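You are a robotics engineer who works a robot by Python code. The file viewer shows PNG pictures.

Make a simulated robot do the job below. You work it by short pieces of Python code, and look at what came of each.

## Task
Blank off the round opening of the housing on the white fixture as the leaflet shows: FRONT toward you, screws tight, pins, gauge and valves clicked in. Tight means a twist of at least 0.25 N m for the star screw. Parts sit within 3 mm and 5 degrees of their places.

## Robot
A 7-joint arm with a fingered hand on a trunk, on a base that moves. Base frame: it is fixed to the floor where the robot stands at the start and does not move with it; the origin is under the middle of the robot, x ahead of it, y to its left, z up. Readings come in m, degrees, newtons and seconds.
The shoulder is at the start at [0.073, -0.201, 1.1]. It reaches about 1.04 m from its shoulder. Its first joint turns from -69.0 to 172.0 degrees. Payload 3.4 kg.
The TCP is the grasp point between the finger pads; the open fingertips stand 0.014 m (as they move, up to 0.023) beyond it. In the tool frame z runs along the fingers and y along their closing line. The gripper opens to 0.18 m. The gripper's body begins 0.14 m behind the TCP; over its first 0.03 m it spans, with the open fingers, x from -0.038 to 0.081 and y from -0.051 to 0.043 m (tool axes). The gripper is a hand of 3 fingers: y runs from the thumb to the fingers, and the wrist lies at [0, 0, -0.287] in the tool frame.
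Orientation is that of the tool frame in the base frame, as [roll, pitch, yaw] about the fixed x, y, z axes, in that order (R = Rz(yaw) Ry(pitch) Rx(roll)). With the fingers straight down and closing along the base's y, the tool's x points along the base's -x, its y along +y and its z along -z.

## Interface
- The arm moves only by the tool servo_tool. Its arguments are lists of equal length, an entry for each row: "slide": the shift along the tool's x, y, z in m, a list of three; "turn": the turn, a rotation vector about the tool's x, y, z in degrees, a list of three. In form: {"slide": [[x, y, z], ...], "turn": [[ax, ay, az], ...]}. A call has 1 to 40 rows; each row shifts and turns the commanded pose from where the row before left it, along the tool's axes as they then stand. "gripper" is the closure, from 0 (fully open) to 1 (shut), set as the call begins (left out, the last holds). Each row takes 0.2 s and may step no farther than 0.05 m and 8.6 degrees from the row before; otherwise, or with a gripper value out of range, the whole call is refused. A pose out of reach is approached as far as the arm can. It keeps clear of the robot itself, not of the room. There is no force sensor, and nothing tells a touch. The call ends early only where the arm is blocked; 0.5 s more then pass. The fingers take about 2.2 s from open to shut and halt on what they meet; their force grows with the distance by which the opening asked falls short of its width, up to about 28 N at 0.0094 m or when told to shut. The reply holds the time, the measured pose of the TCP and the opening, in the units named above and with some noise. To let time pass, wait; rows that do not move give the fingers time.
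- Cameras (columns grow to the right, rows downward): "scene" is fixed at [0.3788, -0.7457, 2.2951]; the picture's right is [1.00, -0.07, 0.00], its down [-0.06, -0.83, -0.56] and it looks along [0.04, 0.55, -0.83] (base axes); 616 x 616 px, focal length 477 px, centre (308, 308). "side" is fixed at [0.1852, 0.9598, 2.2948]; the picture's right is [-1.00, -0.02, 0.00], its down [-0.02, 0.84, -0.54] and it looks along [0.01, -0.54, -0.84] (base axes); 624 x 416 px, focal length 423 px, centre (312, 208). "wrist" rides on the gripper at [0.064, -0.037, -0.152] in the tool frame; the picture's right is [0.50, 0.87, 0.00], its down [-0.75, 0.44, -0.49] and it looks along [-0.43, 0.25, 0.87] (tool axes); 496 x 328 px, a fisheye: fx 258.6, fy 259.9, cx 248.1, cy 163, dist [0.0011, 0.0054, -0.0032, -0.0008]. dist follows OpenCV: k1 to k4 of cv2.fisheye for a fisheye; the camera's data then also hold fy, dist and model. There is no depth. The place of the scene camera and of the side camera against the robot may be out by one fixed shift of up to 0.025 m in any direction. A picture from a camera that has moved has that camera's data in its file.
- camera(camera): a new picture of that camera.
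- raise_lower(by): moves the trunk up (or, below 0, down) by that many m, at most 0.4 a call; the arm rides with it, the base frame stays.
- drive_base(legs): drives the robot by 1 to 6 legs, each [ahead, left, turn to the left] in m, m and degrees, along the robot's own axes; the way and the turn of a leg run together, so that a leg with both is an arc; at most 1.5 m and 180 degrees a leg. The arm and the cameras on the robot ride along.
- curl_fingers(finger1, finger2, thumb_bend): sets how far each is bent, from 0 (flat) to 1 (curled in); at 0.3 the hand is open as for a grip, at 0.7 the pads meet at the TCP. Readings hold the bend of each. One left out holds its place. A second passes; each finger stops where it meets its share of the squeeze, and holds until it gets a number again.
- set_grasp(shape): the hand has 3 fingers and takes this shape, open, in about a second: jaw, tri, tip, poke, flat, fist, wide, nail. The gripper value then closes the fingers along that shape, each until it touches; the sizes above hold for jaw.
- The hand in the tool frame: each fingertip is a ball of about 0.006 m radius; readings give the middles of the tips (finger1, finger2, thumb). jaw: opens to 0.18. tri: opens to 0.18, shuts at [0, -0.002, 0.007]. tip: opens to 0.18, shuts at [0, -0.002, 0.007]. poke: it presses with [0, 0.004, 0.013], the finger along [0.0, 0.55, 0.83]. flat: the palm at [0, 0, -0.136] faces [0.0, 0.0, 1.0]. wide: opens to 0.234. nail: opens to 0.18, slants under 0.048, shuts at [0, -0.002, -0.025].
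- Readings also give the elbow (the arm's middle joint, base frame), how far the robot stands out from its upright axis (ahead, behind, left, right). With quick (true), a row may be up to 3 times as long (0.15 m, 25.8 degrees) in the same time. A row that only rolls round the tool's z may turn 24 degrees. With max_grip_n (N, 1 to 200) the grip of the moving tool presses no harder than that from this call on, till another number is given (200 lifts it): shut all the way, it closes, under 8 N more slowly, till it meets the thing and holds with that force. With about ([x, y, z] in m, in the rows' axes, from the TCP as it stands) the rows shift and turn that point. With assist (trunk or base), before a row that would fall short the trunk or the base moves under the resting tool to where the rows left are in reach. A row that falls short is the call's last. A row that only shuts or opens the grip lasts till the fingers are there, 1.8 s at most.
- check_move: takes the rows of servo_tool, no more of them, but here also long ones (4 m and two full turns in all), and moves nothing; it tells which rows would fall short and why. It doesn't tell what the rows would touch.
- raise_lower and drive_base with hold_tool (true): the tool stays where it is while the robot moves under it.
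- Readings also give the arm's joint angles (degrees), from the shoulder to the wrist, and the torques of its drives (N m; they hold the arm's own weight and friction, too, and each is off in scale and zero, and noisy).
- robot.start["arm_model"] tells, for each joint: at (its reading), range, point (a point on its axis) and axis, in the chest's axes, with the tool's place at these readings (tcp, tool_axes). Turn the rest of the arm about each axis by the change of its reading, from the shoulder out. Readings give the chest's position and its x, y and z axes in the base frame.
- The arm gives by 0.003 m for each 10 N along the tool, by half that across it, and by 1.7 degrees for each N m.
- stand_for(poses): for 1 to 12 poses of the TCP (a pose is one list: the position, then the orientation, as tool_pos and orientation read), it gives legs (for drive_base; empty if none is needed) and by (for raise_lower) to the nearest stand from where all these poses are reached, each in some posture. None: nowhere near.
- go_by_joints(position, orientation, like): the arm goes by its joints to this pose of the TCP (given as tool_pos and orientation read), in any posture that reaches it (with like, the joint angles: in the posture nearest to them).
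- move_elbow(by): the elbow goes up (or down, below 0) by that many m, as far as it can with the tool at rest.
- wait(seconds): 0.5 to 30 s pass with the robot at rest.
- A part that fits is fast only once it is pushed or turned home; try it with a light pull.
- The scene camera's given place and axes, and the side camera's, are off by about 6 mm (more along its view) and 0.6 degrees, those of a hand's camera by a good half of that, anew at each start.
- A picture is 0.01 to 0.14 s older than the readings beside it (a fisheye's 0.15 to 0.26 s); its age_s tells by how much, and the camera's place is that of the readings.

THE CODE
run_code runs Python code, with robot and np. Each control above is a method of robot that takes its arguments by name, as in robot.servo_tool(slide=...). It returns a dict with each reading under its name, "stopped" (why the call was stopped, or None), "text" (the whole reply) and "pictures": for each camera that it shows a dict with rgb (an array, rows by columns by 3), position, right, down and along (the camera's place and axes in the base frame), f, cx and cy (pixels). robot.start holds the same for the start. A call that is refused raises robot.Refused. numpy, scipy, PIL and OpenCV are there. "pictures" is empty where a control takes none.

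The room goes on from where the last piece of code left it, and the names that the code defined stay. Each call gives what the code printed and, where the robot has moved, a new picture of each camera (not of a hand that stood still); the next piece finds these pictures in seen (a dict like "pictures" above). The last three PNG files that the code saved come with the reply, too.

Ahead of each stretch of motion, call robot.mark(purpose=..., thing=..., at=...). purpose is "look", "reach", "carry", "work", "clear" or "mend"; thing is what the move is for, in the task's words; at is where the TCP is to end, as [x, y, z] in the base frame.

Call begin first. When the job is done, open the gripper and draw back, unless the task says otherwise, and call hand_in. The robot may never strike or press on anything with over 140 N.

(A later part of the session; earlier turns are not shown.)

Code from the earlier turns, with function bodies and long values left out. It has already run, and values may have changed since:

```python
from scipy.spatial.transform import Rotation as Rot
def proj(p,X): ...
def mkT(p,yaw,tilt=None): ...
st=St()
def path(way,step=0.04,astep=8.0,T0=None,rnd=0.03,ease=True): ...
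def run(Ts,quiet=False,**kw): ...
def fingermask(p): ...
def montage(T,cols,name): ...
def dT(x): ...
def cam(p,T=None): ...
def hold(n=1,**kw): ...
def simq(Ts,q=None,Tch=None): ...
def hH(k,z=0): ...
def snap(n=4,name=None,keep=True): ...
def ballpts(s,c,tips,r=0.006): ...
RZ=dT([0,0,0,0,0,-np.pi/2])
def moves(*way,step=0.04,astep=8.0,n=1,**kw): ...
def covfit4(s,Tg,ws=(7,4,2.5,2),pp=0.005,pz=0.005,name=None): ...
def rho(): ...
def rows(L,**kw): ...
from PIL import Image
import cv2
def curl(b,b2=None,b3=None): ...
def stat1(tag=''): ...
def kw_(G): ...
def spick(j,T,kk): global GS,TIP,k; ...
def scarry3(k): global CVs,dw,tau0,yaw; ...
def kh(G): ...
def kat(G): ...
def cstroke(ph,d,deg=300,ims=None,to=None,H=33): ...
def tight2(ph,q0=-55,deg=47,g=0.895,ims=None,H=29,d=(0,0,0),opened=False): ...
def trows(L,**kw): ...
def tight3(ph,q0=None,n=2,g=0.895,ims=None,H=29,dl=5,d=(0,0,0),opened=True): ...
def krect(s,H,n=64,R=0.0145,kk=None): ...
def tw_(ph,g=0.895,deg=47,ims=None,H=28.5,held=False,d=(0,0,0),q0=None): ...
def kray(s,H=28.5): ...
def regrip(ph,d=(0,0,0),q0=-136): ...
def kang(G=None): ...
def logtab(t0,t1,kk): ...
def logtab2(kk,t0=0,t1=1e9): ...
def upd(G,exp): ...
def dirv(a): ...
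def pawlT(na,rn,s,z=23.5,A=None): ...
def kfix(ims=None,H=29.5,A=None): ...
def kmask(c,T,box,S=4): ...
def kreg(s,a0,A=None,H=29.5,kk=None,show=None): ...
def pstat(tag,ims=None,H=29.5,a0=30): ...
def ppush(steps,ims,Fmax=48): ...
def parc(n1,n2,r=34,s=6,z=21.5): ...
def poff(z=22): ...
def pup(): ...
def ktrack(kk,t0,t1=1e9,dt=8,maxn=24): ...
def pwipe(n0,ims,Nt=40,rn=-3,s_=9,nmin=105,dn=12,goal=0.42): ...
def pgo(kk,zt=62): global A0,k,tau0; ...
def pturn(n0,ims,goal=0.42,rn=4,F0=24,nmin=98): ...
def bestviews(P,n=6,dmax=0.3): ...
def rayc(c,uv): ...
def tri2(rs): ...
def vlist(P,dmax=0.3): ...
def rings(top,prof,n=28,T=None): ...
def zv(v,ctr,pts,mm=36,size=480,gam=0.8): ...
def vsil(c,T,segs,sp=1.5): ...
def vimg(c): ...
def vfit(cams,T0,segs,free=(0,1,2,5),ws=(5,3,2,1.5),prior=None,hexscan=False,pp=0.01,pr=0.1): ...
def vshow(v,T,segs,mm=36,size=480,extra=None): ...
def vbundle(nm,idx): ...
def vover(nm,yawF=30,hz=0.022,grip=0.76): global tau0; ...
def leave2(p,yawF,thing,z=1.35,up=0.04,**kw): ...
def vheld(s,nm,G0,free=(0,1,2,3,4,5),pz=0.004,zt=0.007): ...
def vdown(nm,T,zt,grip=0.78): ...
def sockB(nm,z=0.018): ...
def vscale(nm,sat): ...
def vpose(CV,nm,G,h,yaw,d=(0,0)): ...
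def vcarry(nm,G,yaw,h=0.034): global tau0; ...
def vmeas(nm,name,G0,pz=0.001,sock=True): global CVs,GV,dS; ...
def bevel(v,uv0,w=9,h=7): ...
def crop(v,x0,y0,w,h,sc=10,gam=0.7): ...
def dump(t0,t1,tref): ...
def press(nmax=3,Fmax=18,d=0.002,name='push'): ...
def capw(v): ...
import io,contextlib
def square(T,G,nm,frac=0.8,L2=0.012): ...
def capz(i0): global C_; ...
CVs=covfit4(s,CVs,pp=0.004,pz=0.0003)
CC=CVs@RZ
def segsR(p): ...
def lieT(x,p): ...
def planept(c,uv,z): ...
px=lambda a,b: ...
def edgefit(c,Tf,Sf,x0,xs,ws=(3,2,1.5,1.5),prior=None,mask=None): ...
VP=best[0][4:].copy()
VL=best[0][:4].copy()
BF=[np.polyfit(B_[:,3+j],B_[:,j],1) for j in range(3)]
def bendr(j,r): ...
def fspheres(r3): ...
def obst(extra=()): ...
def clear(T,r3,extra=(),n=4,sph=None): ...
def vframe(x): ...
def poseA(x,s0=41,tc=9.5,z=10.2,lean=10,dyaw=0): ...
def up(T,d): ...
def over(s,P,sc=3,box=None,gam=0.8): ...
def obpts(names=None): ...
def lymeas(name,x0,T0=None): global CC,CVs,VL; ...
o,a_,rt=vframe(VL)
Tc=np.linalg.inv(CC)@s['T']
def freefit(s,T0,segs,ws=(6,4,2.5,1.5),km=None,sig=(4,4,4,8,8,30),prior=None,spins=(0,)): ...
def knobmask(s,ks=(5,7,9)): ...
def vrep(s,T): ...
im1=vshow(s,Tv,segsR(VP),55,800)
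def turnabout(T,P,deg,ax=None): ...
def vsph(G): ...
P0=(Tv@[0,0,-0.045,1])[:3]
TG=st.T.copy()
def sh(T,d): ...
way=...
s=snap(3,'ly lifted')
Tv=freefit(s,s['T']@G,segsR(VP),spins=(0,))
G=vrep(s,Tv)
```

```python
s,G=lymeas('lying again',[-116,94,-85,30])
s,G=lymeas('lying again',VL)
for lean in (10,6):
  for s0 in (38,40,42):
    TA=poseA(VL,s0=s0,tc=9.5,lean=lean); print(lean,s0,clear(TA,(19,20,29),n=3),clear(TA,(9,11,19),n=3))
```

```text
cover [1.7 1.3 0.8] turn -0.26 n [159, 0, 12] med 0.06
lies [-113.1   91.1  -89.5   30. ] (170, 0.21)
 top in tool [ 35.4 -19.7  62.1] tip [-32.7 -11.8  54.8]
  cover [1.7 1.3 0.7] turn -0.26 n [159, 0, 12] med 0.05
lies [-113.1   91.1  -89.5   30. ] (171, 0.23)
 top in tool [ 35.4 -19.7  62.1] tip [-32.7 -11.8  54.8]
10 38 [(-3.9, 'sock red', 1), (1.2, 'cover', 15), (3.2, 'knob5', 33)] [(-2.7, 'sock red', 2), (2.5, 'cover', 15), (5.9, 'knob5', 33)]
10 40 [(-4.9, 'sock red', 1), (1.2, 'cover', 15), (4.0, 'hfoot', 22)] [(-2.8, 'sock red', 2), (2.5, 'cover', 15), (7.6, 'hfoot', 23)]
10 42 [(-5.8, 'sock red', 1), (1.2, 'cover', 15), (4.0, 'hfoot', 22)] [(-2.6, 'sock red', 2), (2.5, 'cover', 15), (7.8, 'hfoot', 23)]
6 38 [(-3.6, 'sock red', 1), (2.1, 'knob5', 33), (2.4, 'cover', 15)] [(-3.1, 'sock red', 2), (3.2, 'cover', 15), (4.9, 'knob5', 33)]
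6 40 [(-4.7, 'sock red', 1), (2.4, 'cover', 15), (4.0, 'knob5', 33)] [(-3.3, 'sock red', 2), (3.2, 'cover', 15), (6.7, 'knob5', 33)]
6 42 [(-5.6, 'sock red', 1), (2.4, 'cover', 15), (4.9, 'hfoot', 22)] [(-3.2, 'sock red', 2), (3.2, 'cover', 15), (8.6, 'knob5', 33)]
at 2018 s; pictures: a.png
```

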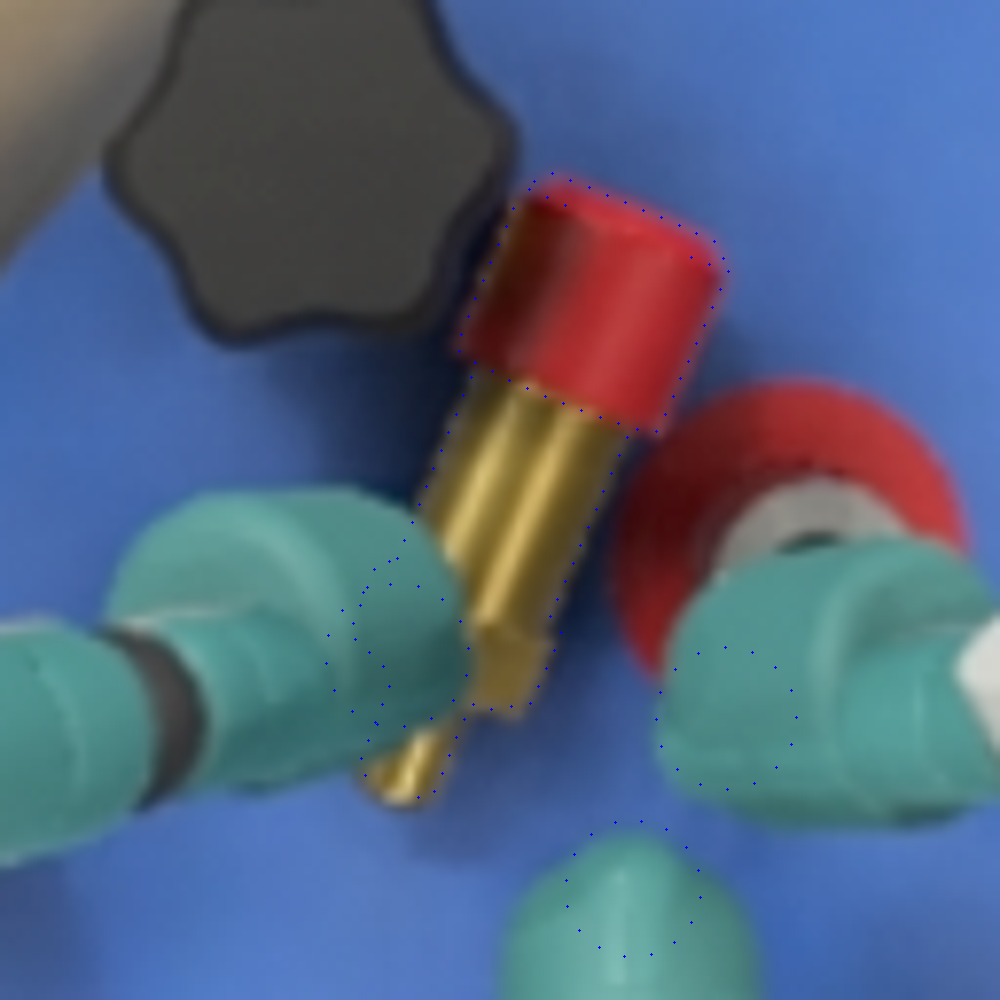

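```python
VL=np.array([-113.0,90.3,-89.5,30.])
def vdist(P):  # P in valve frame mm
    s_=-P[...,2]; r=np.hypot(P[...,0],P[...,1]); D=[]
    for z0,z1,R in ((0,20.8,11.7),(20.8,45.6,8.9),(45.6,54.2,10.3),(54.2,69,4.5)):
        dr=r-R; dz=np.maximum(z0-s_,s_-z1); D.append(np.where((dr>0)&(dz>0),np.hypot(dr,dz),np.maximum(dr,dz)))
    return np.min(D,0)
def contacts(T,Tv,gap=0.):
    G=np.linalg.inv(Tv)@T; out=[]
    for az in (30,150,-90):
        r=np.arange(45,3,-0.25); P=np.c_[r*np.cos(np.radians(az)),r*np.sin(np.radians(az)),7+0*r]@G[:3,:3].T+G[:3,3]*1000; d=vdist(P)-6-gap; j=np.argmax(d<0)
        out.append((r[j],-P[j,2]) if d[j]<0 else (np.nan,np.nan))
    return np.array(out)
Tv=CC@lieT(VL,VP); res=[]
for dy in (-30,-20,-10,0,10,20,30):
  for lean in (0,8):
    for s0 in range(26,50,2):
      for tc in range(-4,14,2):
        T=poseA(VL,s0=s0,tc=tc,lean=lean,dyaw=dy,z=10.5); c0=contacts(T,Tv); c1=contacts(T,Tv,2.5)
        if np.isnan(c0).any() or np.isnan(c1).any() or c0[:,0].min()<9.5: continue
        q=min(c0[2,1]-c0[0,1],c0[1,1]-c0[2,1])
        if q<6 or c0[1,1]>53.5 or c0[0,1]<4: continue
        cl=[x for x in clear(T,c0[:,0],n=3)+clear(T,c1[:,0],n=3) if x[1]!='cover']; res.append((min(cl),dy,lean,s0,tc,c0.round(0).tolist(),c1[:,0].round(0).tolist()))
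res.sort(key=lambda r:-r[0][0])
for r in res[:14]: print(r)
```

```text
((7.5, 'sock red', 1), 10, 0, 40, 6, [[34.0, 8.0], [16.0, 52.0], [22.0, 44.0]], [41.0, 20.0, 25.0])
((7.0, 'knob5', 33), 10, 0, 38, 6, [[34.0, 6.0], [16.0, 50.0], [21.0, 42.0]], [41.0, 20.0, 24.0])
((5.0, 'knob5', 33), 10, 0, 36, 6, [[34.0, 4.0], [16.0, 48.0], [21.0, 40.0]], [40.0, 20.0, 24.0])
((4.4, 'hfoot', 22), 10, 8, 36, 6, [[34.0, 4.0], [16.0, 48.0], [21.0, 40.0]], [40.0, 20.0, 24.0])
((3.4, 'hfoot', 22), 10, 8, 38, 6, [[34.0, 6.0], [16.0, 50.0], [21.0, 42.0]], [41.0, 20.0, 24.0])
((2.6, 'hfoot', 22), 10, 8, 40, 6, [[34.0, 9.0], [16.0, 52.0], [22.0, 44.0]], [41.0, 20.0, 25.0])
((-0.1, 'knob5', 33), 0, 8, 34, 6, [[23.0, 14.0], [20.0, 52.0], [21.0, 34.0]], [28.0, 25.0, 23.0])
((-0.6, 'sock red', 1), 0, 8, 34, 8, [[19.0, 17.0], [16.0, 48.0], [23.0, 34.0]], [24.0, 21.0, 25.0])
((-1.8, 'sock red', 2), 0, 0, 36, 8, [[19.0, 19.0], [16.0, 50.0], [23.0, 36.0]], [24.0, 21.0, 25.0])
((-1.9, 'sock red', 1), 0, 8, 36, 8, [[19.0, 19.0], [16.0, 50.0], [23.0, 36.0]], [24.0, 21.0, 25.0])
((-2.0, 'knob5', 33), 0, 8, 32, 4, [[27.0, 9.0], [24.0, 53.0], [19.0, 32.0]], [32.0, 28.0, 21.0])
((-2.0, 'knob5', 33), 0, 8, 32, 6, [[23.0, 12.0], [20.0, 50.0], [21.0, 32.0]], [28.0, 25.0, 23.0])
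((-2.0, 'knob5', 33), 0, 8, 32, 8, [[19.0, 15.0], [16.0, 46.0], [23.0, 32.0]], [24.0, 21.0, 25.0])
((-2.0, 'knob5', 33), 0, 8, 32, 10, [[15.0, 19.0], [10.0, 40.0], [25.0, 32.0]], [20.0, 17.0, 27.0])
at 2018 s; pictures: none, as the robot has not moved
```

```python
res=[]
for dy in (3,5,7,9):
  for lean in (3,6):
    for s0 in np.arange(33,41,1.):
      for tc in np.arange(4,9,1.):
        T=poseA(VL,s0=s0,tc=tc,lean=lean,dyaw=dy,z=10.0); c0=contacts(T,Tv); c1=contacts(T,Tv,2.5); c2=contacts(T,Tv,-1.5)
        if np.isnan(c0).any() or np.isnan(c1).any() or np.isnan(c2).any(): continue
        q=c0[1,1]-c0[2,1]
        if q<9 or c0[1,1]>52.5 or c0[0,1]<5 or c2[0,1]>19: continue
        cl=[x for x in clear(T,c2[:,0],n=3)+clear(T,c1[:,0],n=3) if x[1]!='cover']; res.append((min(cl),dy,lean,s0,tc,c0.round(0).tolist(),c1[:,0].round(0).tolist(),c2[:,0].round(0).tolist()))
res.sort(key=lambda r:-r[0][0])
for r in res[:10]: print(r)
```

```text
((6.5, 'hfoot', 22), 9, 3, np.float64(38.0), np.float64(5.0), [[35.0, 5.0], [18.0, 52.0], [20.0, 41.0]], [42.0, 22.0, 23.0], [31.0, 16.0, 18.0])
((6.1, 'sock red', 2), 9, 3, np.float64(37.0), np.float64(6.0), [[32.0, 7.0], [16.0, 50.0], [21.0, 40.0]], [40.0, 20.0, 24.0], [28.0, 14.0, 20.0])
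((5.5, 'hfoot', 22), 9, 6, np.float64(36.0), np.float64(6.0), [[32.0, 6.0], [16.0, 49.0], [21.0, 39.0]], [39.0, 20.0, 24.0], [28.0, 14.0, 20.0])
((5.4, 'knob5', 33), 9, 3, np.float64(36.0), np.float64(6.0), [[32.0, 6.0], [16.0, 49.0], [21.0, 39.0]], [39.0, 20.0, 24.0], [28.0, 14.0, 20.0])
((5.3, 'sock red', 2), 9, 3, np.float64(38.0), np.float64(6.0), [[32.0, 8.0], [16.0, 51.0], [21.0, 41.0]], [40.0, 20.0, 24.0], [28.0, 14.0, 20.0])
((5.1, 'knob5', 33), 7, 3, np.float64(37.0), np.float64(5.0), [[32.0, 7.0], [19.0, 52.0], [20.0, 40.0]], [39.0, 23.0, 22.0], [28.0, 16.0, 18.0])
((5.0, 'knob5', 33), 7, 6, np.float64(36.0), np.float64(5.0), [[32.0, 6.0], [18.0, 51.0], [20.0, 39.0]], [39.0, 23.0, 22.0], [28.0, 16.0, 18.0])
((5.0, 'hfoot', 22), 9, 6, np.float64(37.0), np.float64(6.0), [[32.0, 7.0], [16.0, 50.0], [21.0, 40.0]], [40.0, 20.0, 24.0], [28.0, 14.0, 20.0])
((4.7, 'hfoot', 22), 7, 6, np.float64(37.0), np.float64(5.0), [[32.0, 7.0], [18.0, 52.0], [20.0, 40.0]], [39.0, 23.0, 22.0], [28.0, 16.0, 18.0])
((4.6, 'sock red', 1), 7, 6, np.float64(36.0), np.float64(6.0), [[30.0, 9.0], [17.0, 50.0], [21.0, 39.0]], [36.0, 21.0, 24.0], [26.0, 14.0, 20.0])
at 2018 s; pictures: none, as the robot has not moved
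```

```python
TA=poseA(VL,s0=36.5,tc=6.3,lean=4,dyaw=6,z=10.0); print(contacts(TA,Tv).round(1).tolist(),contacts(TA,Tv,3).round(1).tolist(),clear(TA,(35,21,25.5)))
BF[2][1]+=0.007
robot.mark(purpose='mend',thing='red valve',at=[round(float(x),3) for x in TA[:3,3]])
curl(bendr(0,35),bendr(1,21.5),bendr(2,26))
run(path([up(TA,0.035)],0.02)+[up(TA,d) for d in (0.022,0.012,0.005,0.005,0.005)],quiet=True); stat1()
s,G=lymeas('lying low2',VL)
def balls(s): Tc=np.linalg.inv(CC)@s['T']; return ((np.array(st.r['fingertips'])@Tc[:3,:3].T+Tc[:3,3])*1000).round(1).tolist()
print(clear(s['T'],rho()),balls(s)); Tv=CC@lieT(VL,VP); print(contacts(up(s['T'],-0.005),Tv).round(1).tolist())
```

```text
[[28.0, 11.0], [16.8, 50.2], [21.2, 38.8]] [[35.2, 4.4], [22.0, 54.4], [24.2, 39.2]] [(2.8, 'cover', 15), (4.4, 'knob5', 33), (6.7, 'hfoot', 22), (8.9, 'sock red', 1)]
 2020.6 q7 -52.0 t7 0.03 F [-0.3 -0.2 -0.3] pos [ 36.5 -29.1  14.4] rho [34.9 21.7 27.5] az [-0.  0. -1.] z [6.7 5.9 6.8]
  cover [ 1.9  0.1 -0.2] turn -0.26 n [121, 0, 0] med 0.08
lies [-113.3   89.7  -89.2   30. ] (180, 0.21)
 top in tool [36.3 -1.6 12.3] tip [-32.4  -8.5  12.4]
[(4.4, 'knob5', 33), (8.8, 'cover', 15), (9.7, 'sock red', 0), (10.5, 'hfoot', 22)] [[-93.8, 85.6, 18.4], [-94.8, 36.0, 15.9], [-134.9, 50.2, 16.0]]
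[[30.2, 8.7], [18.8, 51.5], [20.0, 38.2]]
at 2021 s; pictures: scene, wrist, side, a.png
```

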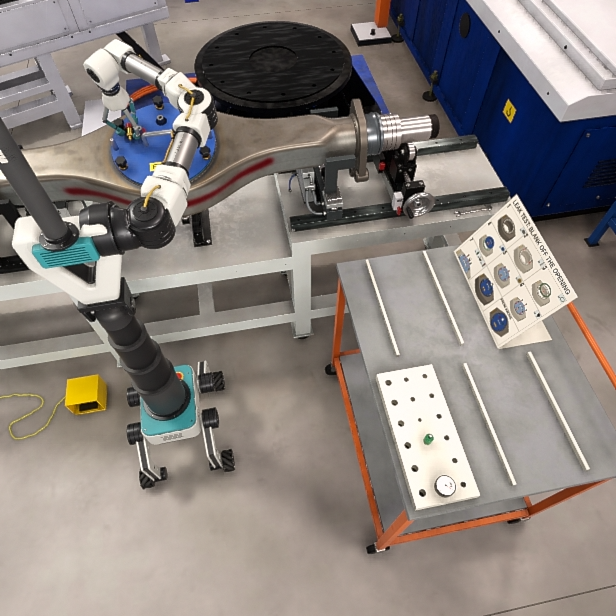

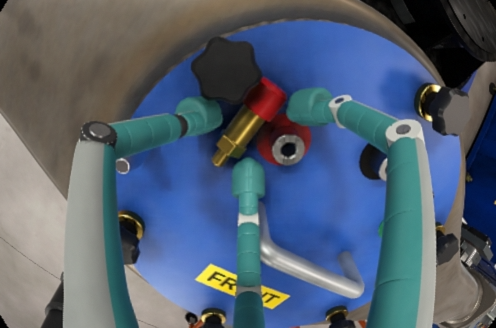

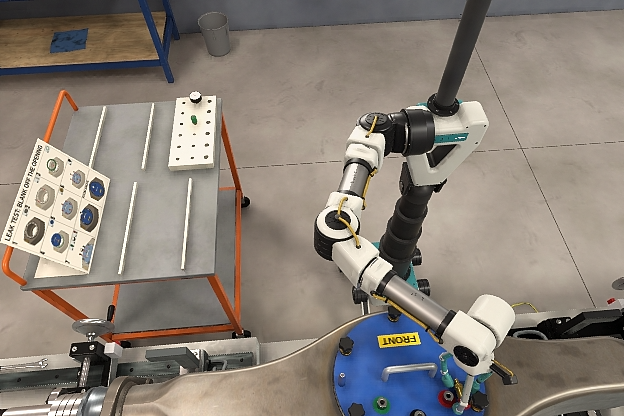

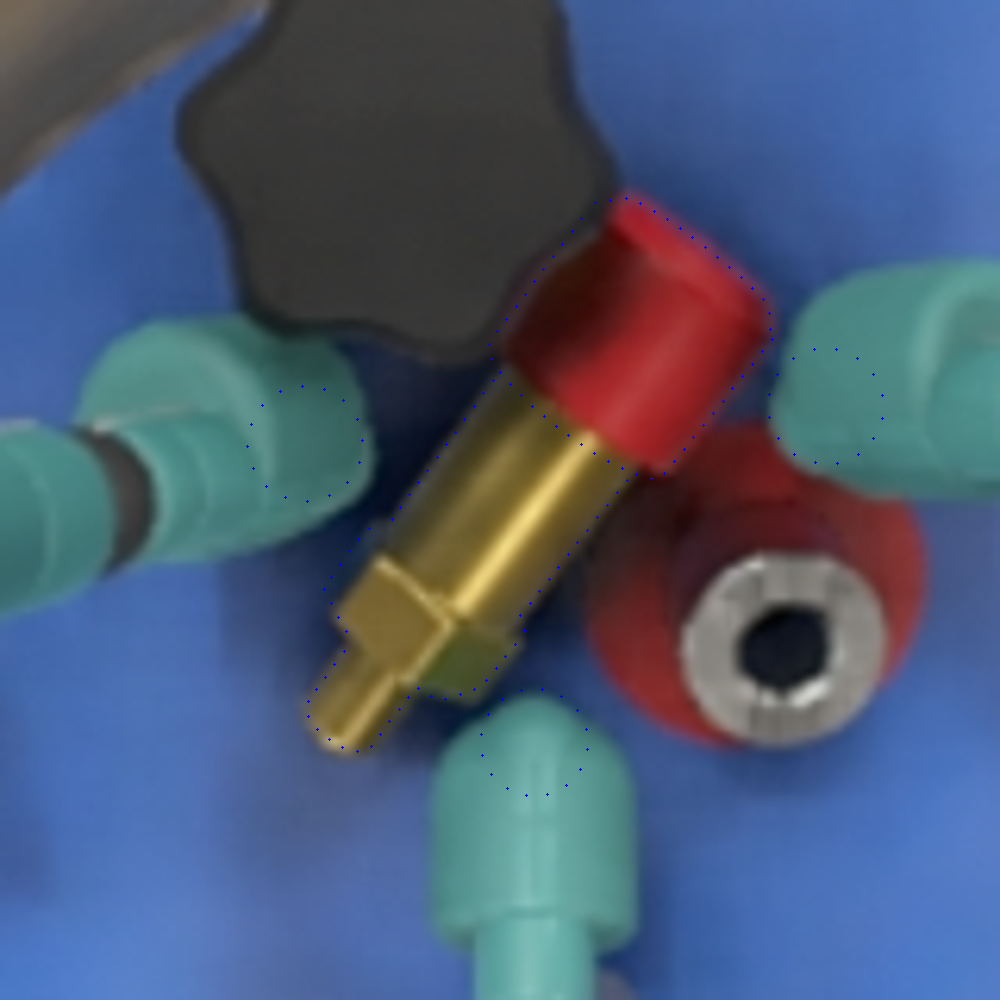

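```python
rows([((0.0008,0,-0.004),0),((0,0,-0.003),0),((0,0,0),0)],max_grip_n=6); stat1('down')
curl(bendr(0,24),bendr(1,13),bendr(2,13)); stat1('shut'); print(st.r['bend'])
hold(3,quiet=True); stat1()
s=snap(3,'ly grip2'); CVs=covfit4(s,CVs,pp=0.004,pz=0.0003); CC=CVs@RZ
Tv=freefit(s,CC@lieT(VL,VP),segsR(VP),km=knobmask(s),spins=(-20,0,20)); G=vrep(s,Tv); print(balls(s),(np.array(st.r['fingertips'])*1000).round(1).tolist())
Gi=np.linalg.inv(G); P=(np.array(st.r['fingertips'])@Gi[:3,:3].T+Gi[:3,3])*1000; print('gap',(vdist(P)-6).round(1),'s',(-P[:,2]).round(1))
Image.fromarray(vshow(s,Tv,segsR(VP),55,900,ballpts(s,cam(s),st.r['fingertips']))).save('a.png')
```

```text
down 2021.6 q7 -52.2 t7 -0.04 F [0.1 0.  0.1] pos [ 39.4 -28.5   6.4] rho [34.9 21.7 27.5] az [-0.  0. -1.] z [6.7 5.9 6.8]
shut 2023.2 q7 -52.2 t7 0.03 F [-0.5  0.4  1.6] pos [ 38.5 -28.9   6.7] rho [25.3 14.6 15.8] az [ 0. -6. -2.] z [7.5 7.7 8.1]
[0.61, 0.66, 0.66]
 2024.0 q7 -52.2 t7 0.0 F [-0.5  0.4  1.6] pos [ 38.6 -29.    6.4] rho [25.3 14.6 15.8] az [ 0. -6. -2.] z [7.5 7.7 8.1]
  cover [1.6 1.6 1.2] turn -0.26 n [112, 0, 0] med 0.17
 in tool: top [35.  -2.8  5.5] tip [-33.9  -5.    1.6]  in cover: top [-112.1   88.2   11.3] tip [-106.4   19.4   10.7] (155, 0.13)
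[[-95.2, 77.1, 8.6], [-95.4, 43.2, 6.2], [-120.9, 51.6, 6.4]] [[21.9, 12.7, 7.5], [-11.8, 8.6, 7.7], [-0.6, -15.8, 8.1]]
gap [-1.5 -2.5 -2.2] s [12.5 46.2 35.8]
at 2025 s; pictures: scene, wrist, side, a.png
```

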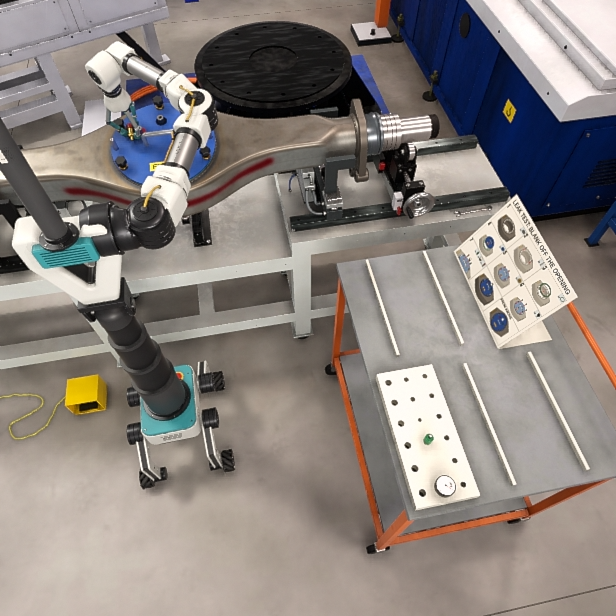

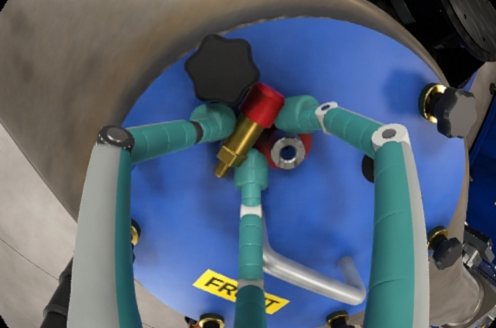

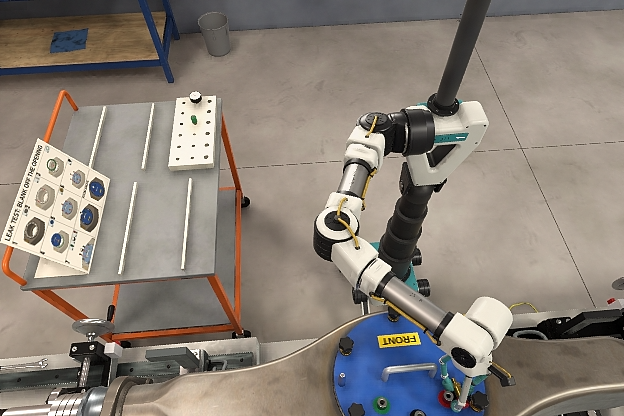

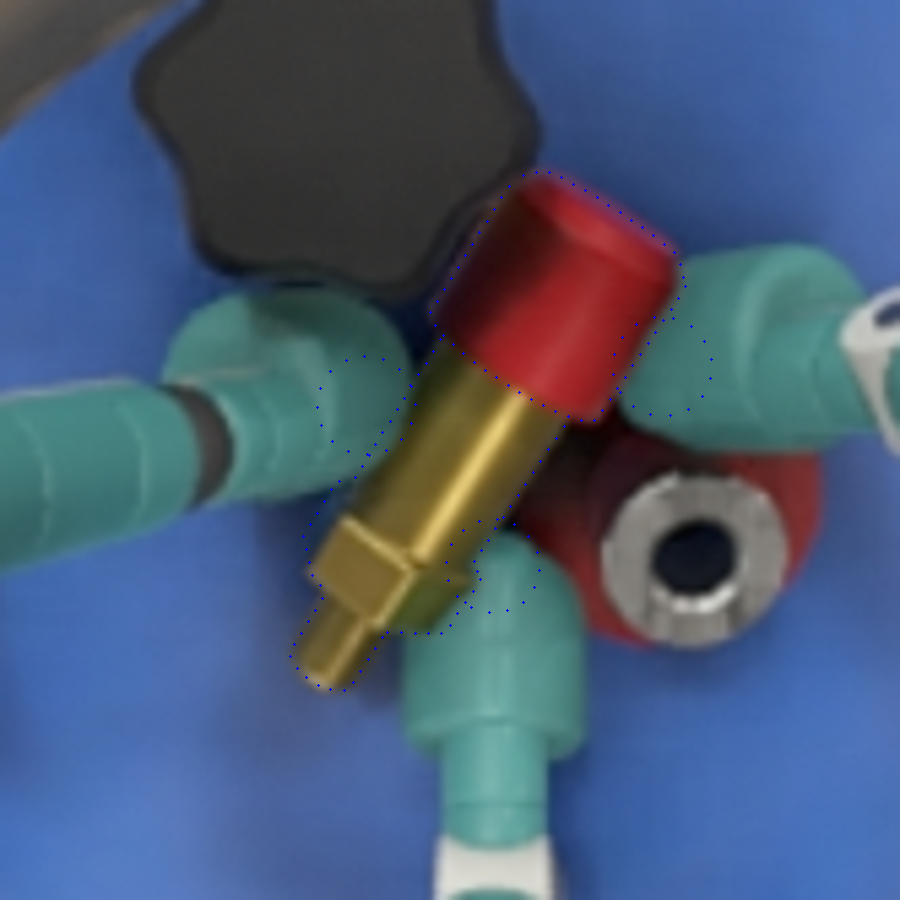

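```python
st.r=robot.curl_fingers(thumb_bend=bendr(2,9)); stat1('thumb')
TG=st.T.copy(); way=[sh(TG,d) for d in ((0,0,3),(0.3,-0.3,8),(1,-1.5,14))]
for T in way: print(clear(T,rho(),n=2),clear(T,None,sph=vsph(G),n=1))
run(way+[way[-1]]*2,quiet=True); stat1()
def held(name,G,mm=55,**kw):
    global CVs,CC,Tv
    s=snap(3,name)
    with contextlib.redirect_stdout(io.StringIO()): CVs=covfit4(s,CVs,pp=0.004,pz=0.0003)
    CC=CVs@RZ; Tv=freefit(s,s['T']@G,segsR(VP),**kw); G=vrep(s,Tv); Gi=np.linalg.inv(G); P=(np.array(st.r['fingertips'])@Gi[:3,:3].T+Gi[:3,3])*1000; print(' gap',(vdist(P)-6).round(1),'s',(-P[:,2]).round(1),'balls',balls(s))
    Image.fromarray(vshow(s,Tv,segsR(VP),mm,900,ballpts(s,cam(s),st.r['fingertips']))).save('a.png'); return s,G
s,G=held('ly lifted2',G)
```

```text
thumb 2029.2 q7 -52.2 t7 0.08 F [-0.6  0.2 -0. ] pos [ 38.6 -29.    6.2] rho [26.3 15.5 11.1] az [ 4. -8.  3.] z [8.1 7.9 7.8]
[(3.3, 'sock red', 1), (3.7, 'cover', 15)] [(2.6, 'cover', 2)]
[(3.8, 'sock red', 1), (8.7, 'cover', 15)] [(4.7, 'knob5', 0)]
[(4.0, 'sock red', 0), (10.1, 'knob5', 33)] [(3.8, 'knob5', 0)]
 2030.8 q7 -51.8 t7 0.0 F [-0.6  0.4  1.6] pos [ 39.  -30.9  22.4] rho [25.3 12.3  8.2] az [-1.  3.  0.] z [6.6 7.1 8.2]
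 in tool: top [35.8 -2.3 -4.8] tip [-32.8  -2.7   2.5]  in cover: top [-112.1   85.7   36.4] tip [-104.6   18.1   24.4] (81, 0.51)
 gap [-0.1 -5.6 -4.2] s [14.7 47.8 37.1] balls [[-96.2, 74.6, 24.2], [-98.8, 41.0, 21.4], [-113.8, 50.3, 21.0]]
at 2032 s; pictures: scene, wrist, side, a.png
```

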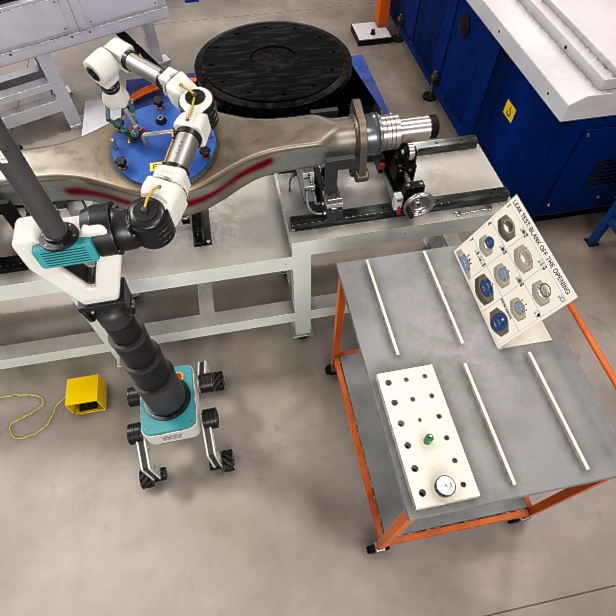

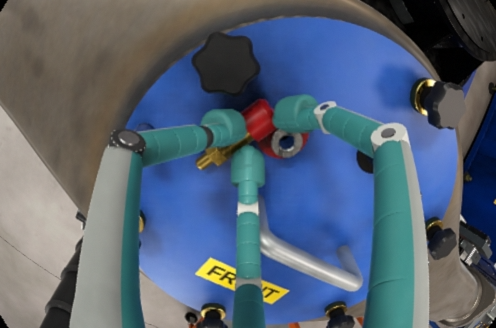

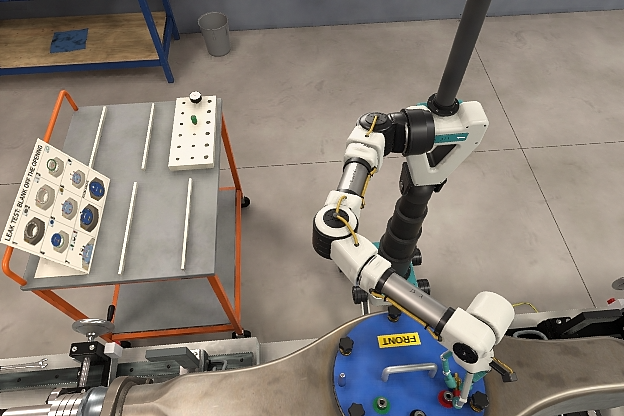

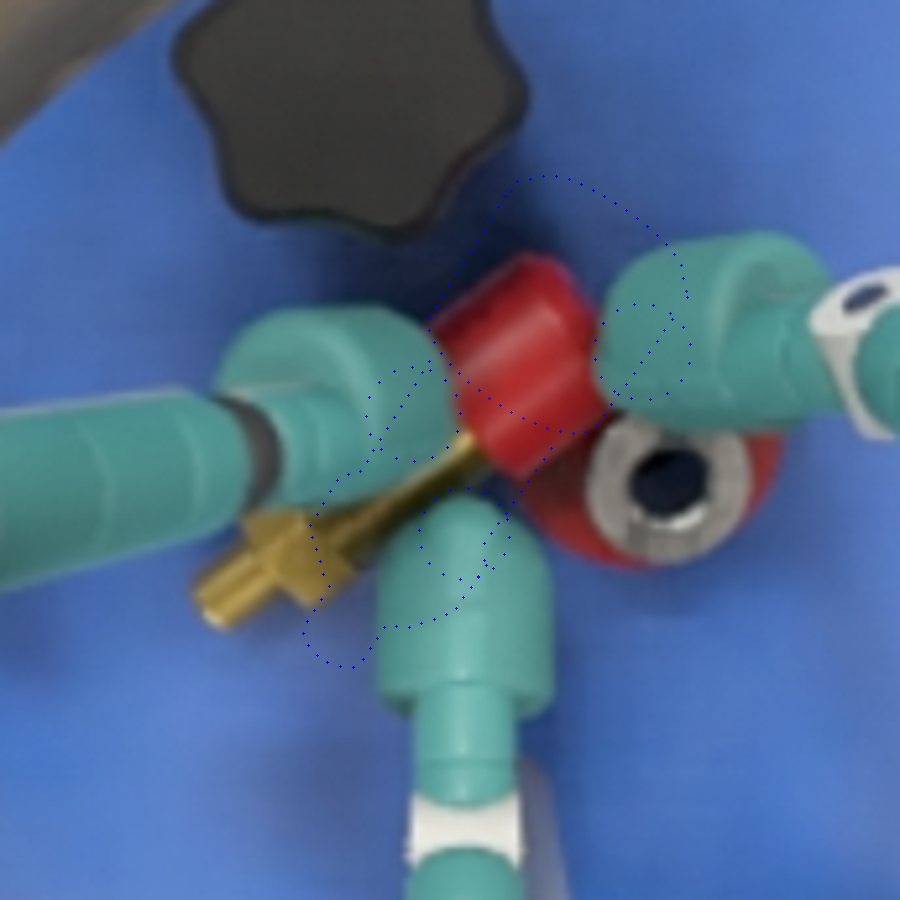

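```python
s=snap(4,'ly3'); c=cam(s)
def zpx(s,T,segs,mm,size,q):
    "pixel of a point picked in a vshow picture"
    c=cam(s); ctr=(T@np.r_[0,0,-segs[-1][2]/2000,1])[:3]; d=np.linalg.norm(c['position']-ctr); half=int(mm/1000*258/d); uv=proj(c,ctr[None])[0]; sc=size/(2*half)
    return (np.array(q)+.5)/sc-.5+[int(uv[0])-half,int(uv[1])-half]
a1=planept(c,zpx(s,Tv,segsR(VP),55,900,(580,320)),12); a2=planept(c,zpx(s,Tv,segsR(VP),55,900,(208,608)),9); print(a1,a2,np.linalg.norm(a1-a2))
x0=[a1[0],a1[1],np.degrees(np.arctan2(*(a2-a1)[[1,0]])),30]
s,G=lymeas('ly3',x0); im=np.array(Image.open('a.png'))
Tv=freefit(s,CC@lieT(VL,VP),segsR(VP),km=knobmask(s),spins=(-20,0,20)); G=vrep(s,Tv); Gi=np.linalg.inv(G); P=(np.array(st.r['fingertips'])@Gi[:3,:3].T+Gi[:3,3])*1000; print(' gap',(vdist(P)-6).round(1),'s',(-P[:,2]).round(1),'balls',balls(s))
montage([im[::1,::1],vshow(s,Tv,segsR(VP),55,1000)],2,'a.png')
```

```text
[-101.7621   71.4241   12.    ] [-118.7834    5.6518    9.    ] 68.00528033889913
  cover [2.7 0.3 0.5] turn -0.26 n [130, 13, 0] med 0.12
lies [-101.1   73.1 -104.8   30. ] (134, 0.25)
 top in tool [20.5  6.9 17.6] tip [-43.8 -18.2  17.8]
 in tool: top [20.4  7.3 18.9] tip [-43.4 -18.6  16.2]  in cover: top [-100.7   73.2   11.8] tip [-119.1    6.7   10. ] (136, 0.17)
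 gap [-2.8 -0.2 -3.1] s [-2.9 30.2 25.2] balls [[-96.1, 74.6, 24.2], [-98.8, 41.0, 21.4], [-113.7, 50.4, 21.0]]
at 2036 s; pictures: a.png
```

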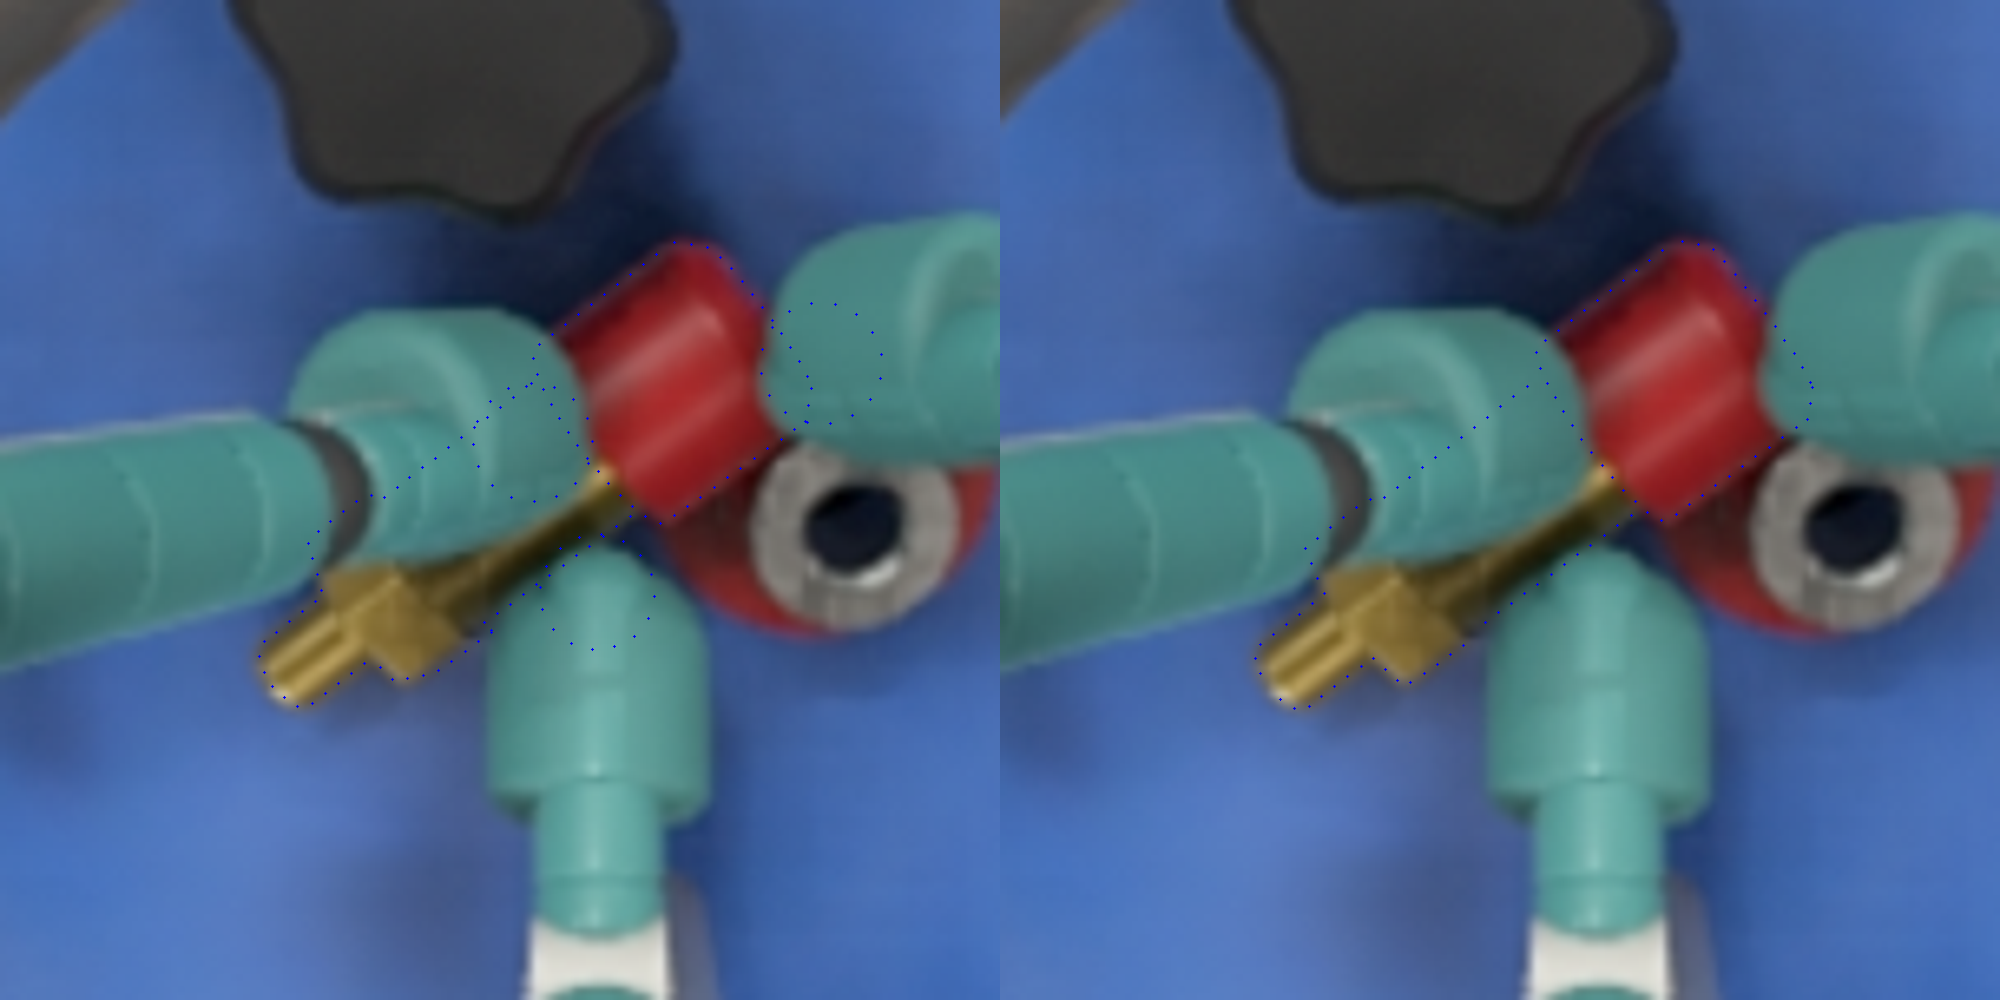

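```python
def poseB(x,sc=21.3,z=8.7,lean=0):
    o,a,rt=vframe(x); T=mkT([0,0,0],x[2]+90); Q=Rot.from_rotvec(np.cross([0,0,1],a)*np.radians(lean)).as_matrix(); T[:3,:3]=Q@T[:3,:3]
    T[:3,3]=(o+a*sc+[0,0,z])/1000-T[:3,:3]@[0,0,0.007]; return CC@T
TB=poseB(VL); print(clear(TB,(23,23,34)),clear(TB,(13,13,25))); print(contacts(TB,CC@lieT(VL,VP)).round(1).tolist())
way=[up(st.T,0.012),up(st.T,0.040),up(TB,0.050),up(TB,0.032)]; Ts=path(way,0.02); q=simq(Ts); print(q[[0,-1]].round(0),q[:,7].max()); print(min(clear(T,(26,26,30),n=1) for T in Ts[2:]))
robot.mark(purpose='mend',thing='red valve',at=[round(float(x),3) for x in TB[:3,3]])
run([up(st.T,0.006),up(st.T,0.016),up(st.T,0.030)],quiet=True)
moves(up(TB,0.052),up(TB,0.034),step=0.02,gripper=0.81,max_grip_n=200,n=2); tau0=np.array(st.r['joint torques']); stat1()
s,G=lymeas('B hover',VL)
```

```text
[(2.7, 'cover', 30), (7.2, 'hfoot', 7), (9.0, 'sock red', 2), (9.4, 'hbar', 7)] [(2.7, 'cover', 0), (5.2, 'sock red', 2), (10.4, 'knob5', 18), (13.8, 'hfoot', 8)]
[[16.8, 29.9], [16.8, 29.9], [27.5, -5.9]]
[[103.  30. -93.  73. -92.  85. -52.   0.   0.  -0.   1.]
 [103.  27. -92.  65. -89.  89.  54.   0.   0.  -0.   1.]] 0.00021193474535796837
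[(14.5, 'knob5', 16)]
 2041.6 q7 55.9 t7 0.02 F [0. 0. 0.] pos [ 38.1 -30.2  43.7] rho [23.5 23.5 24.7] az [ 3. -1.  0.] z [7.  7.3 7.5]
  cover [ 2.5  1.3 -0.9] turn -0.76 n [65, 10, 0] med 0.07
lies [-103.6   72.8 -104.7   30. ] (172, 0.32)
 top in tool [ -2.8 -20.9  38.1] tip [-3.4 47.9 42.7]
at 2042 s; pictures: scene, wrist, side, a.png
```

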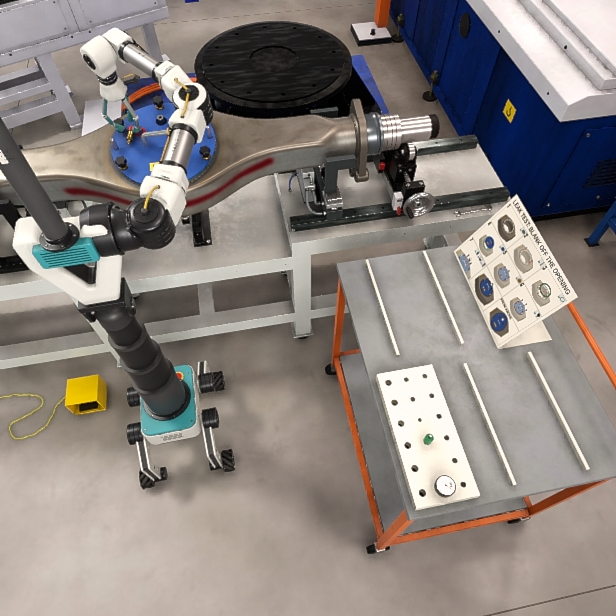

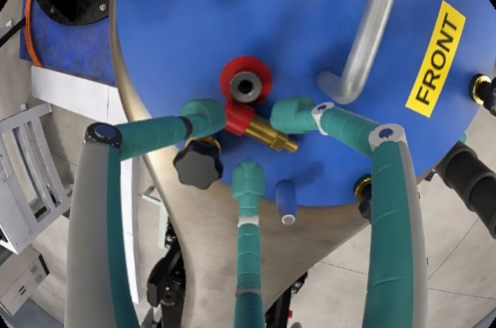

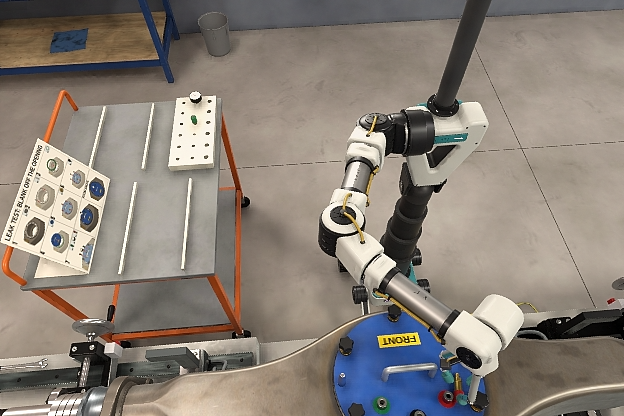

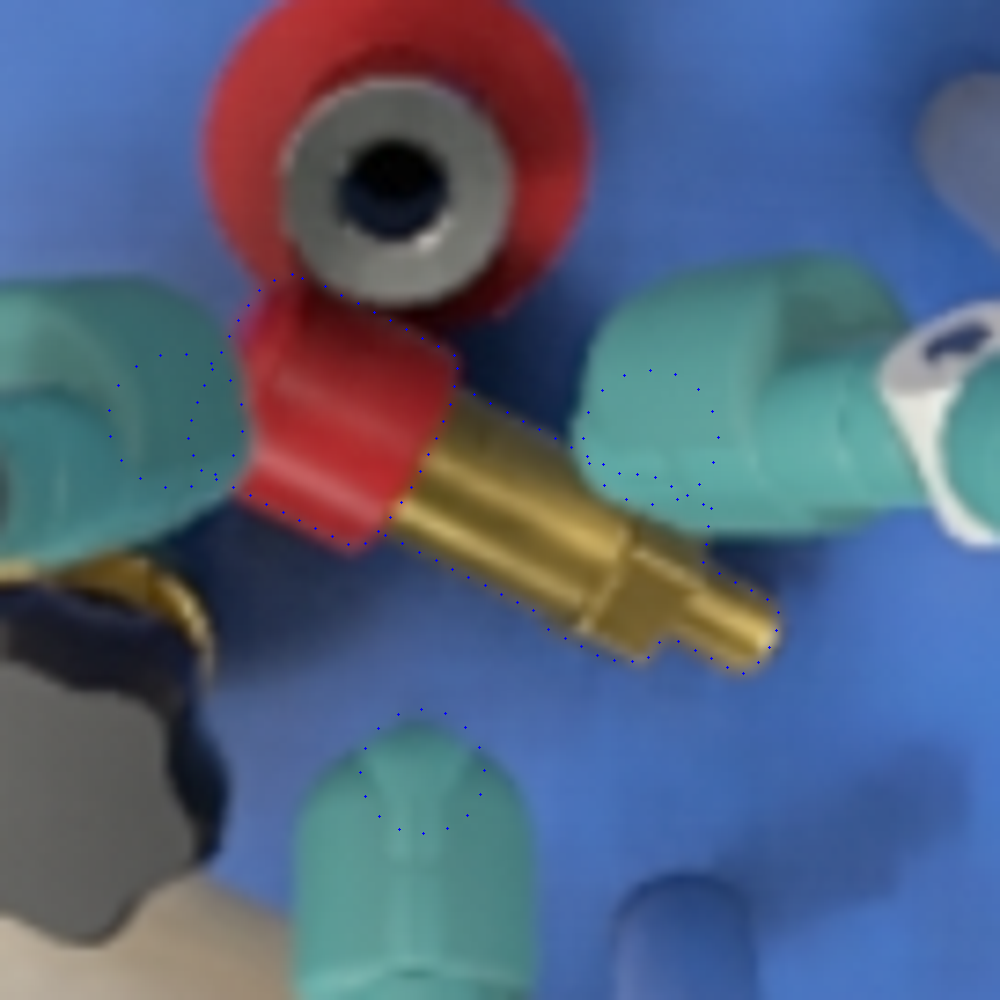

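```python
st.r=robot.curl_fingers(thumb_bend=bendr(2,34))
TB=poseB(VL); print(clear(TB,(23,23,34)))
run([up(TB,d) for d in (0.026,0.016,0.008,0.005,0.005,0.005)],quiet=True); stat1()
s=snap(3,'B low'); CVs=covfit4(s,CVs,pp=0.004,pz=0.0003); CC=CVs@RZ
Tv=freefit(s,CC@lieT(VL,VP),segsR(VP),spins=(-20,0,20),sig=(3,3,3,3,3,30)); G=vrep(s,Tv); print(balls(s))
Tl=np.linalg.inv(s['T'])@CC@lieT(VL,VP); print((Tl[:3,3]*1000).round(1))
Image.fromarray(vshow(s,Tv,segsR(VP),55,900,ballpts(s,cam(s),st.r['fingertips']))).save('a.png')
```

```text
[(2.7, 'cover', 30), (8.2, 'hfoot', 7), (9.5, 'knob5', 18), (9.9, 'sock red', 2)]
 2043.7 q7 56.4 t7 0.12 F [-0.4 -0.3 -1.8] pos [ 34.9 -29.3  11.8] rho [23.5 23.5 33.6] az [ 3. -1.  1.] z [7.  7.3 8.5]
  cover [2.8 0.4 0.4] turn -0.75 n [68, 14, 0] med 0.16
 in tool: top [ -0.2 -21.2   7.1] tip [ 1.3 47.6 11. ]  in cover: top [-104.8   72.6   12.3] tip [-120.6    5.5    8.4] (233, 0.2)
[[-93.9, 34.7, 12.4], [-132.4, 45.2, 12.1], [-101.0, 84.4, 10.9]]
[  0.9 -21.7   6.3]
at 2044 s; pictures: scene, wrist, side, a.png
```

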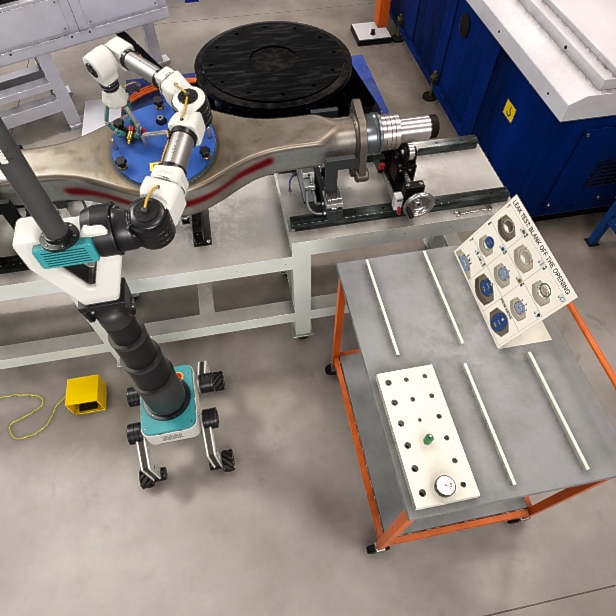

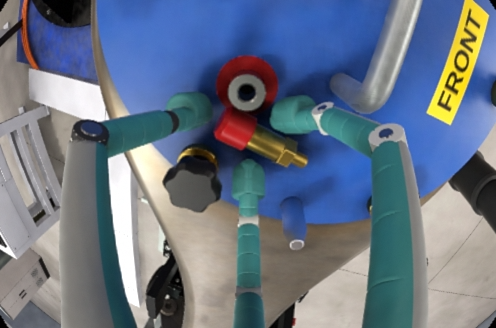

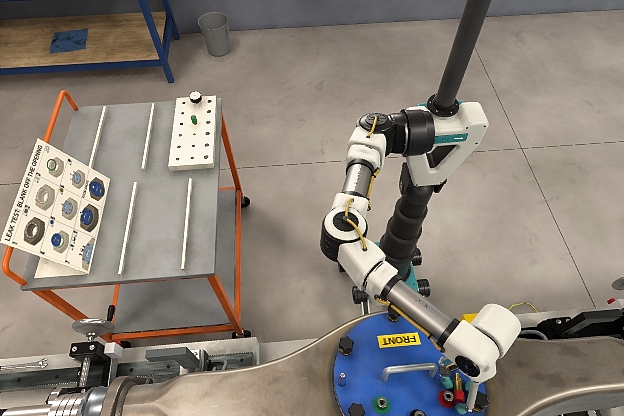

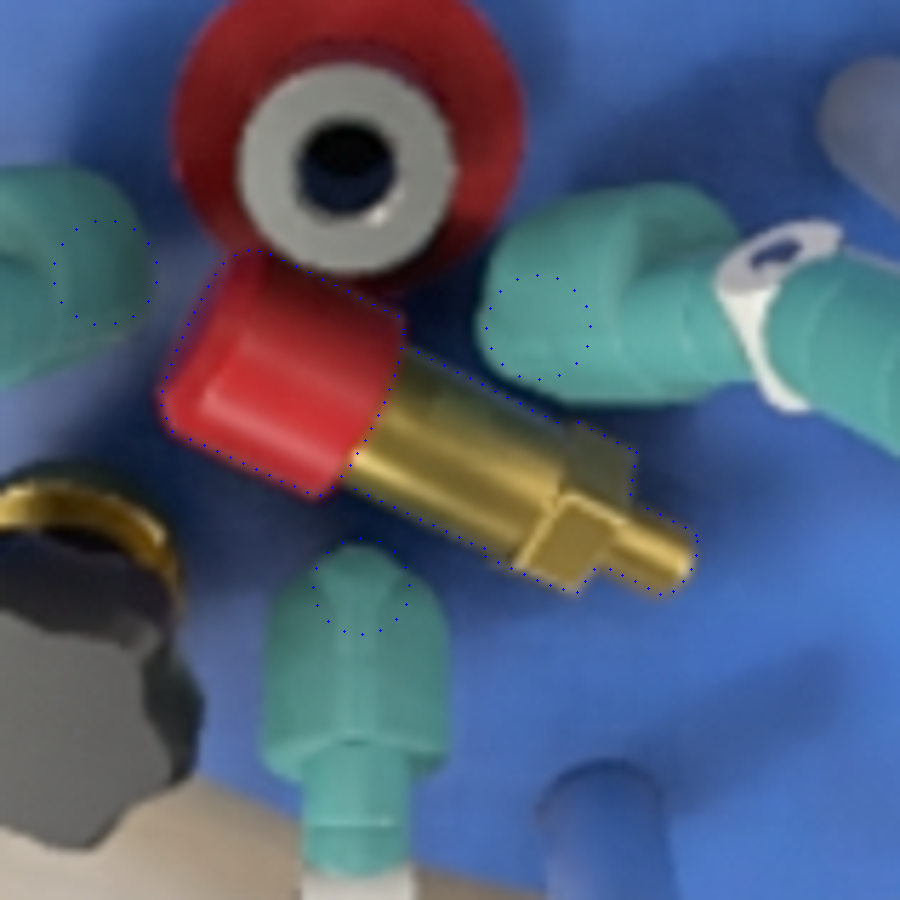

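```python
rows([((0,0,-0.0036),0),((0,0,0),0)],max_grip_n=6); stat1('down')
curl(bendr(0,12.5),bendr(1,12.5),bendr(2,25.0)); stat1('shut')
p1=st.r.get('pictures'); sg=snap(1,'B shut')
TG=st.T.copy(); run([sh(TG,d) for d in ((0,0,4),(-0.5,0,11),(-0.5,0,19),(-0.5,0,19),(-0.5,0,19))],quiet=True); stat1('lifted')
G0=G.copy(); G0[2,3]-=0.0036
s,G=held('B lifted',G0,spins=(-20,0,20))
Image.fromarray(crop(sg,170,70,170,130,5)).save('b.png')
```

```text
down 2044.4 q7 56.5 t7 0.05 F [-0.2 -0.3 -1.5] pos [ 35.  -29.    9.4] rho [23.5 23.5 33.6] az [ 3. -1.  1.] z [7.  7.3 8.5]
shut 2045.4 q7 56.4 t7 -0.03 F [-0.9  0.1 -0.2] pos [ 34.  -29.5   8.9] rho [14.8 15.8 25.3] az [-3.  5.  0.] z [8.  7.9 7. ]
lifted 2046.8 q7 56.6 t7 0.03 F [-0.6  0.2 -2.9] pos [ 35.  -29.6  28. ] rho [13.8 14.  25.3] az [1. 1. 0.] z [7.1 7.8 7. ]
 in tool: top [  1.  -20.5  14.4] tip [ 1.3 48.5 12.5]  in cover: top [-104.2   71.7   18.4] tip [-121.1    4.8   20.3] (92, 0.25)
 gap [-2.4 -0.3 -1.4] s [27.9 27.5 -4.6] balls [[-100.6, 42.3, 25.7], [-123.8, 48.5, 25.1], [-103.8, 76.6, 25.9]]
at 2047 s; pictures: scene, wrist, side, a.png, b.png
```

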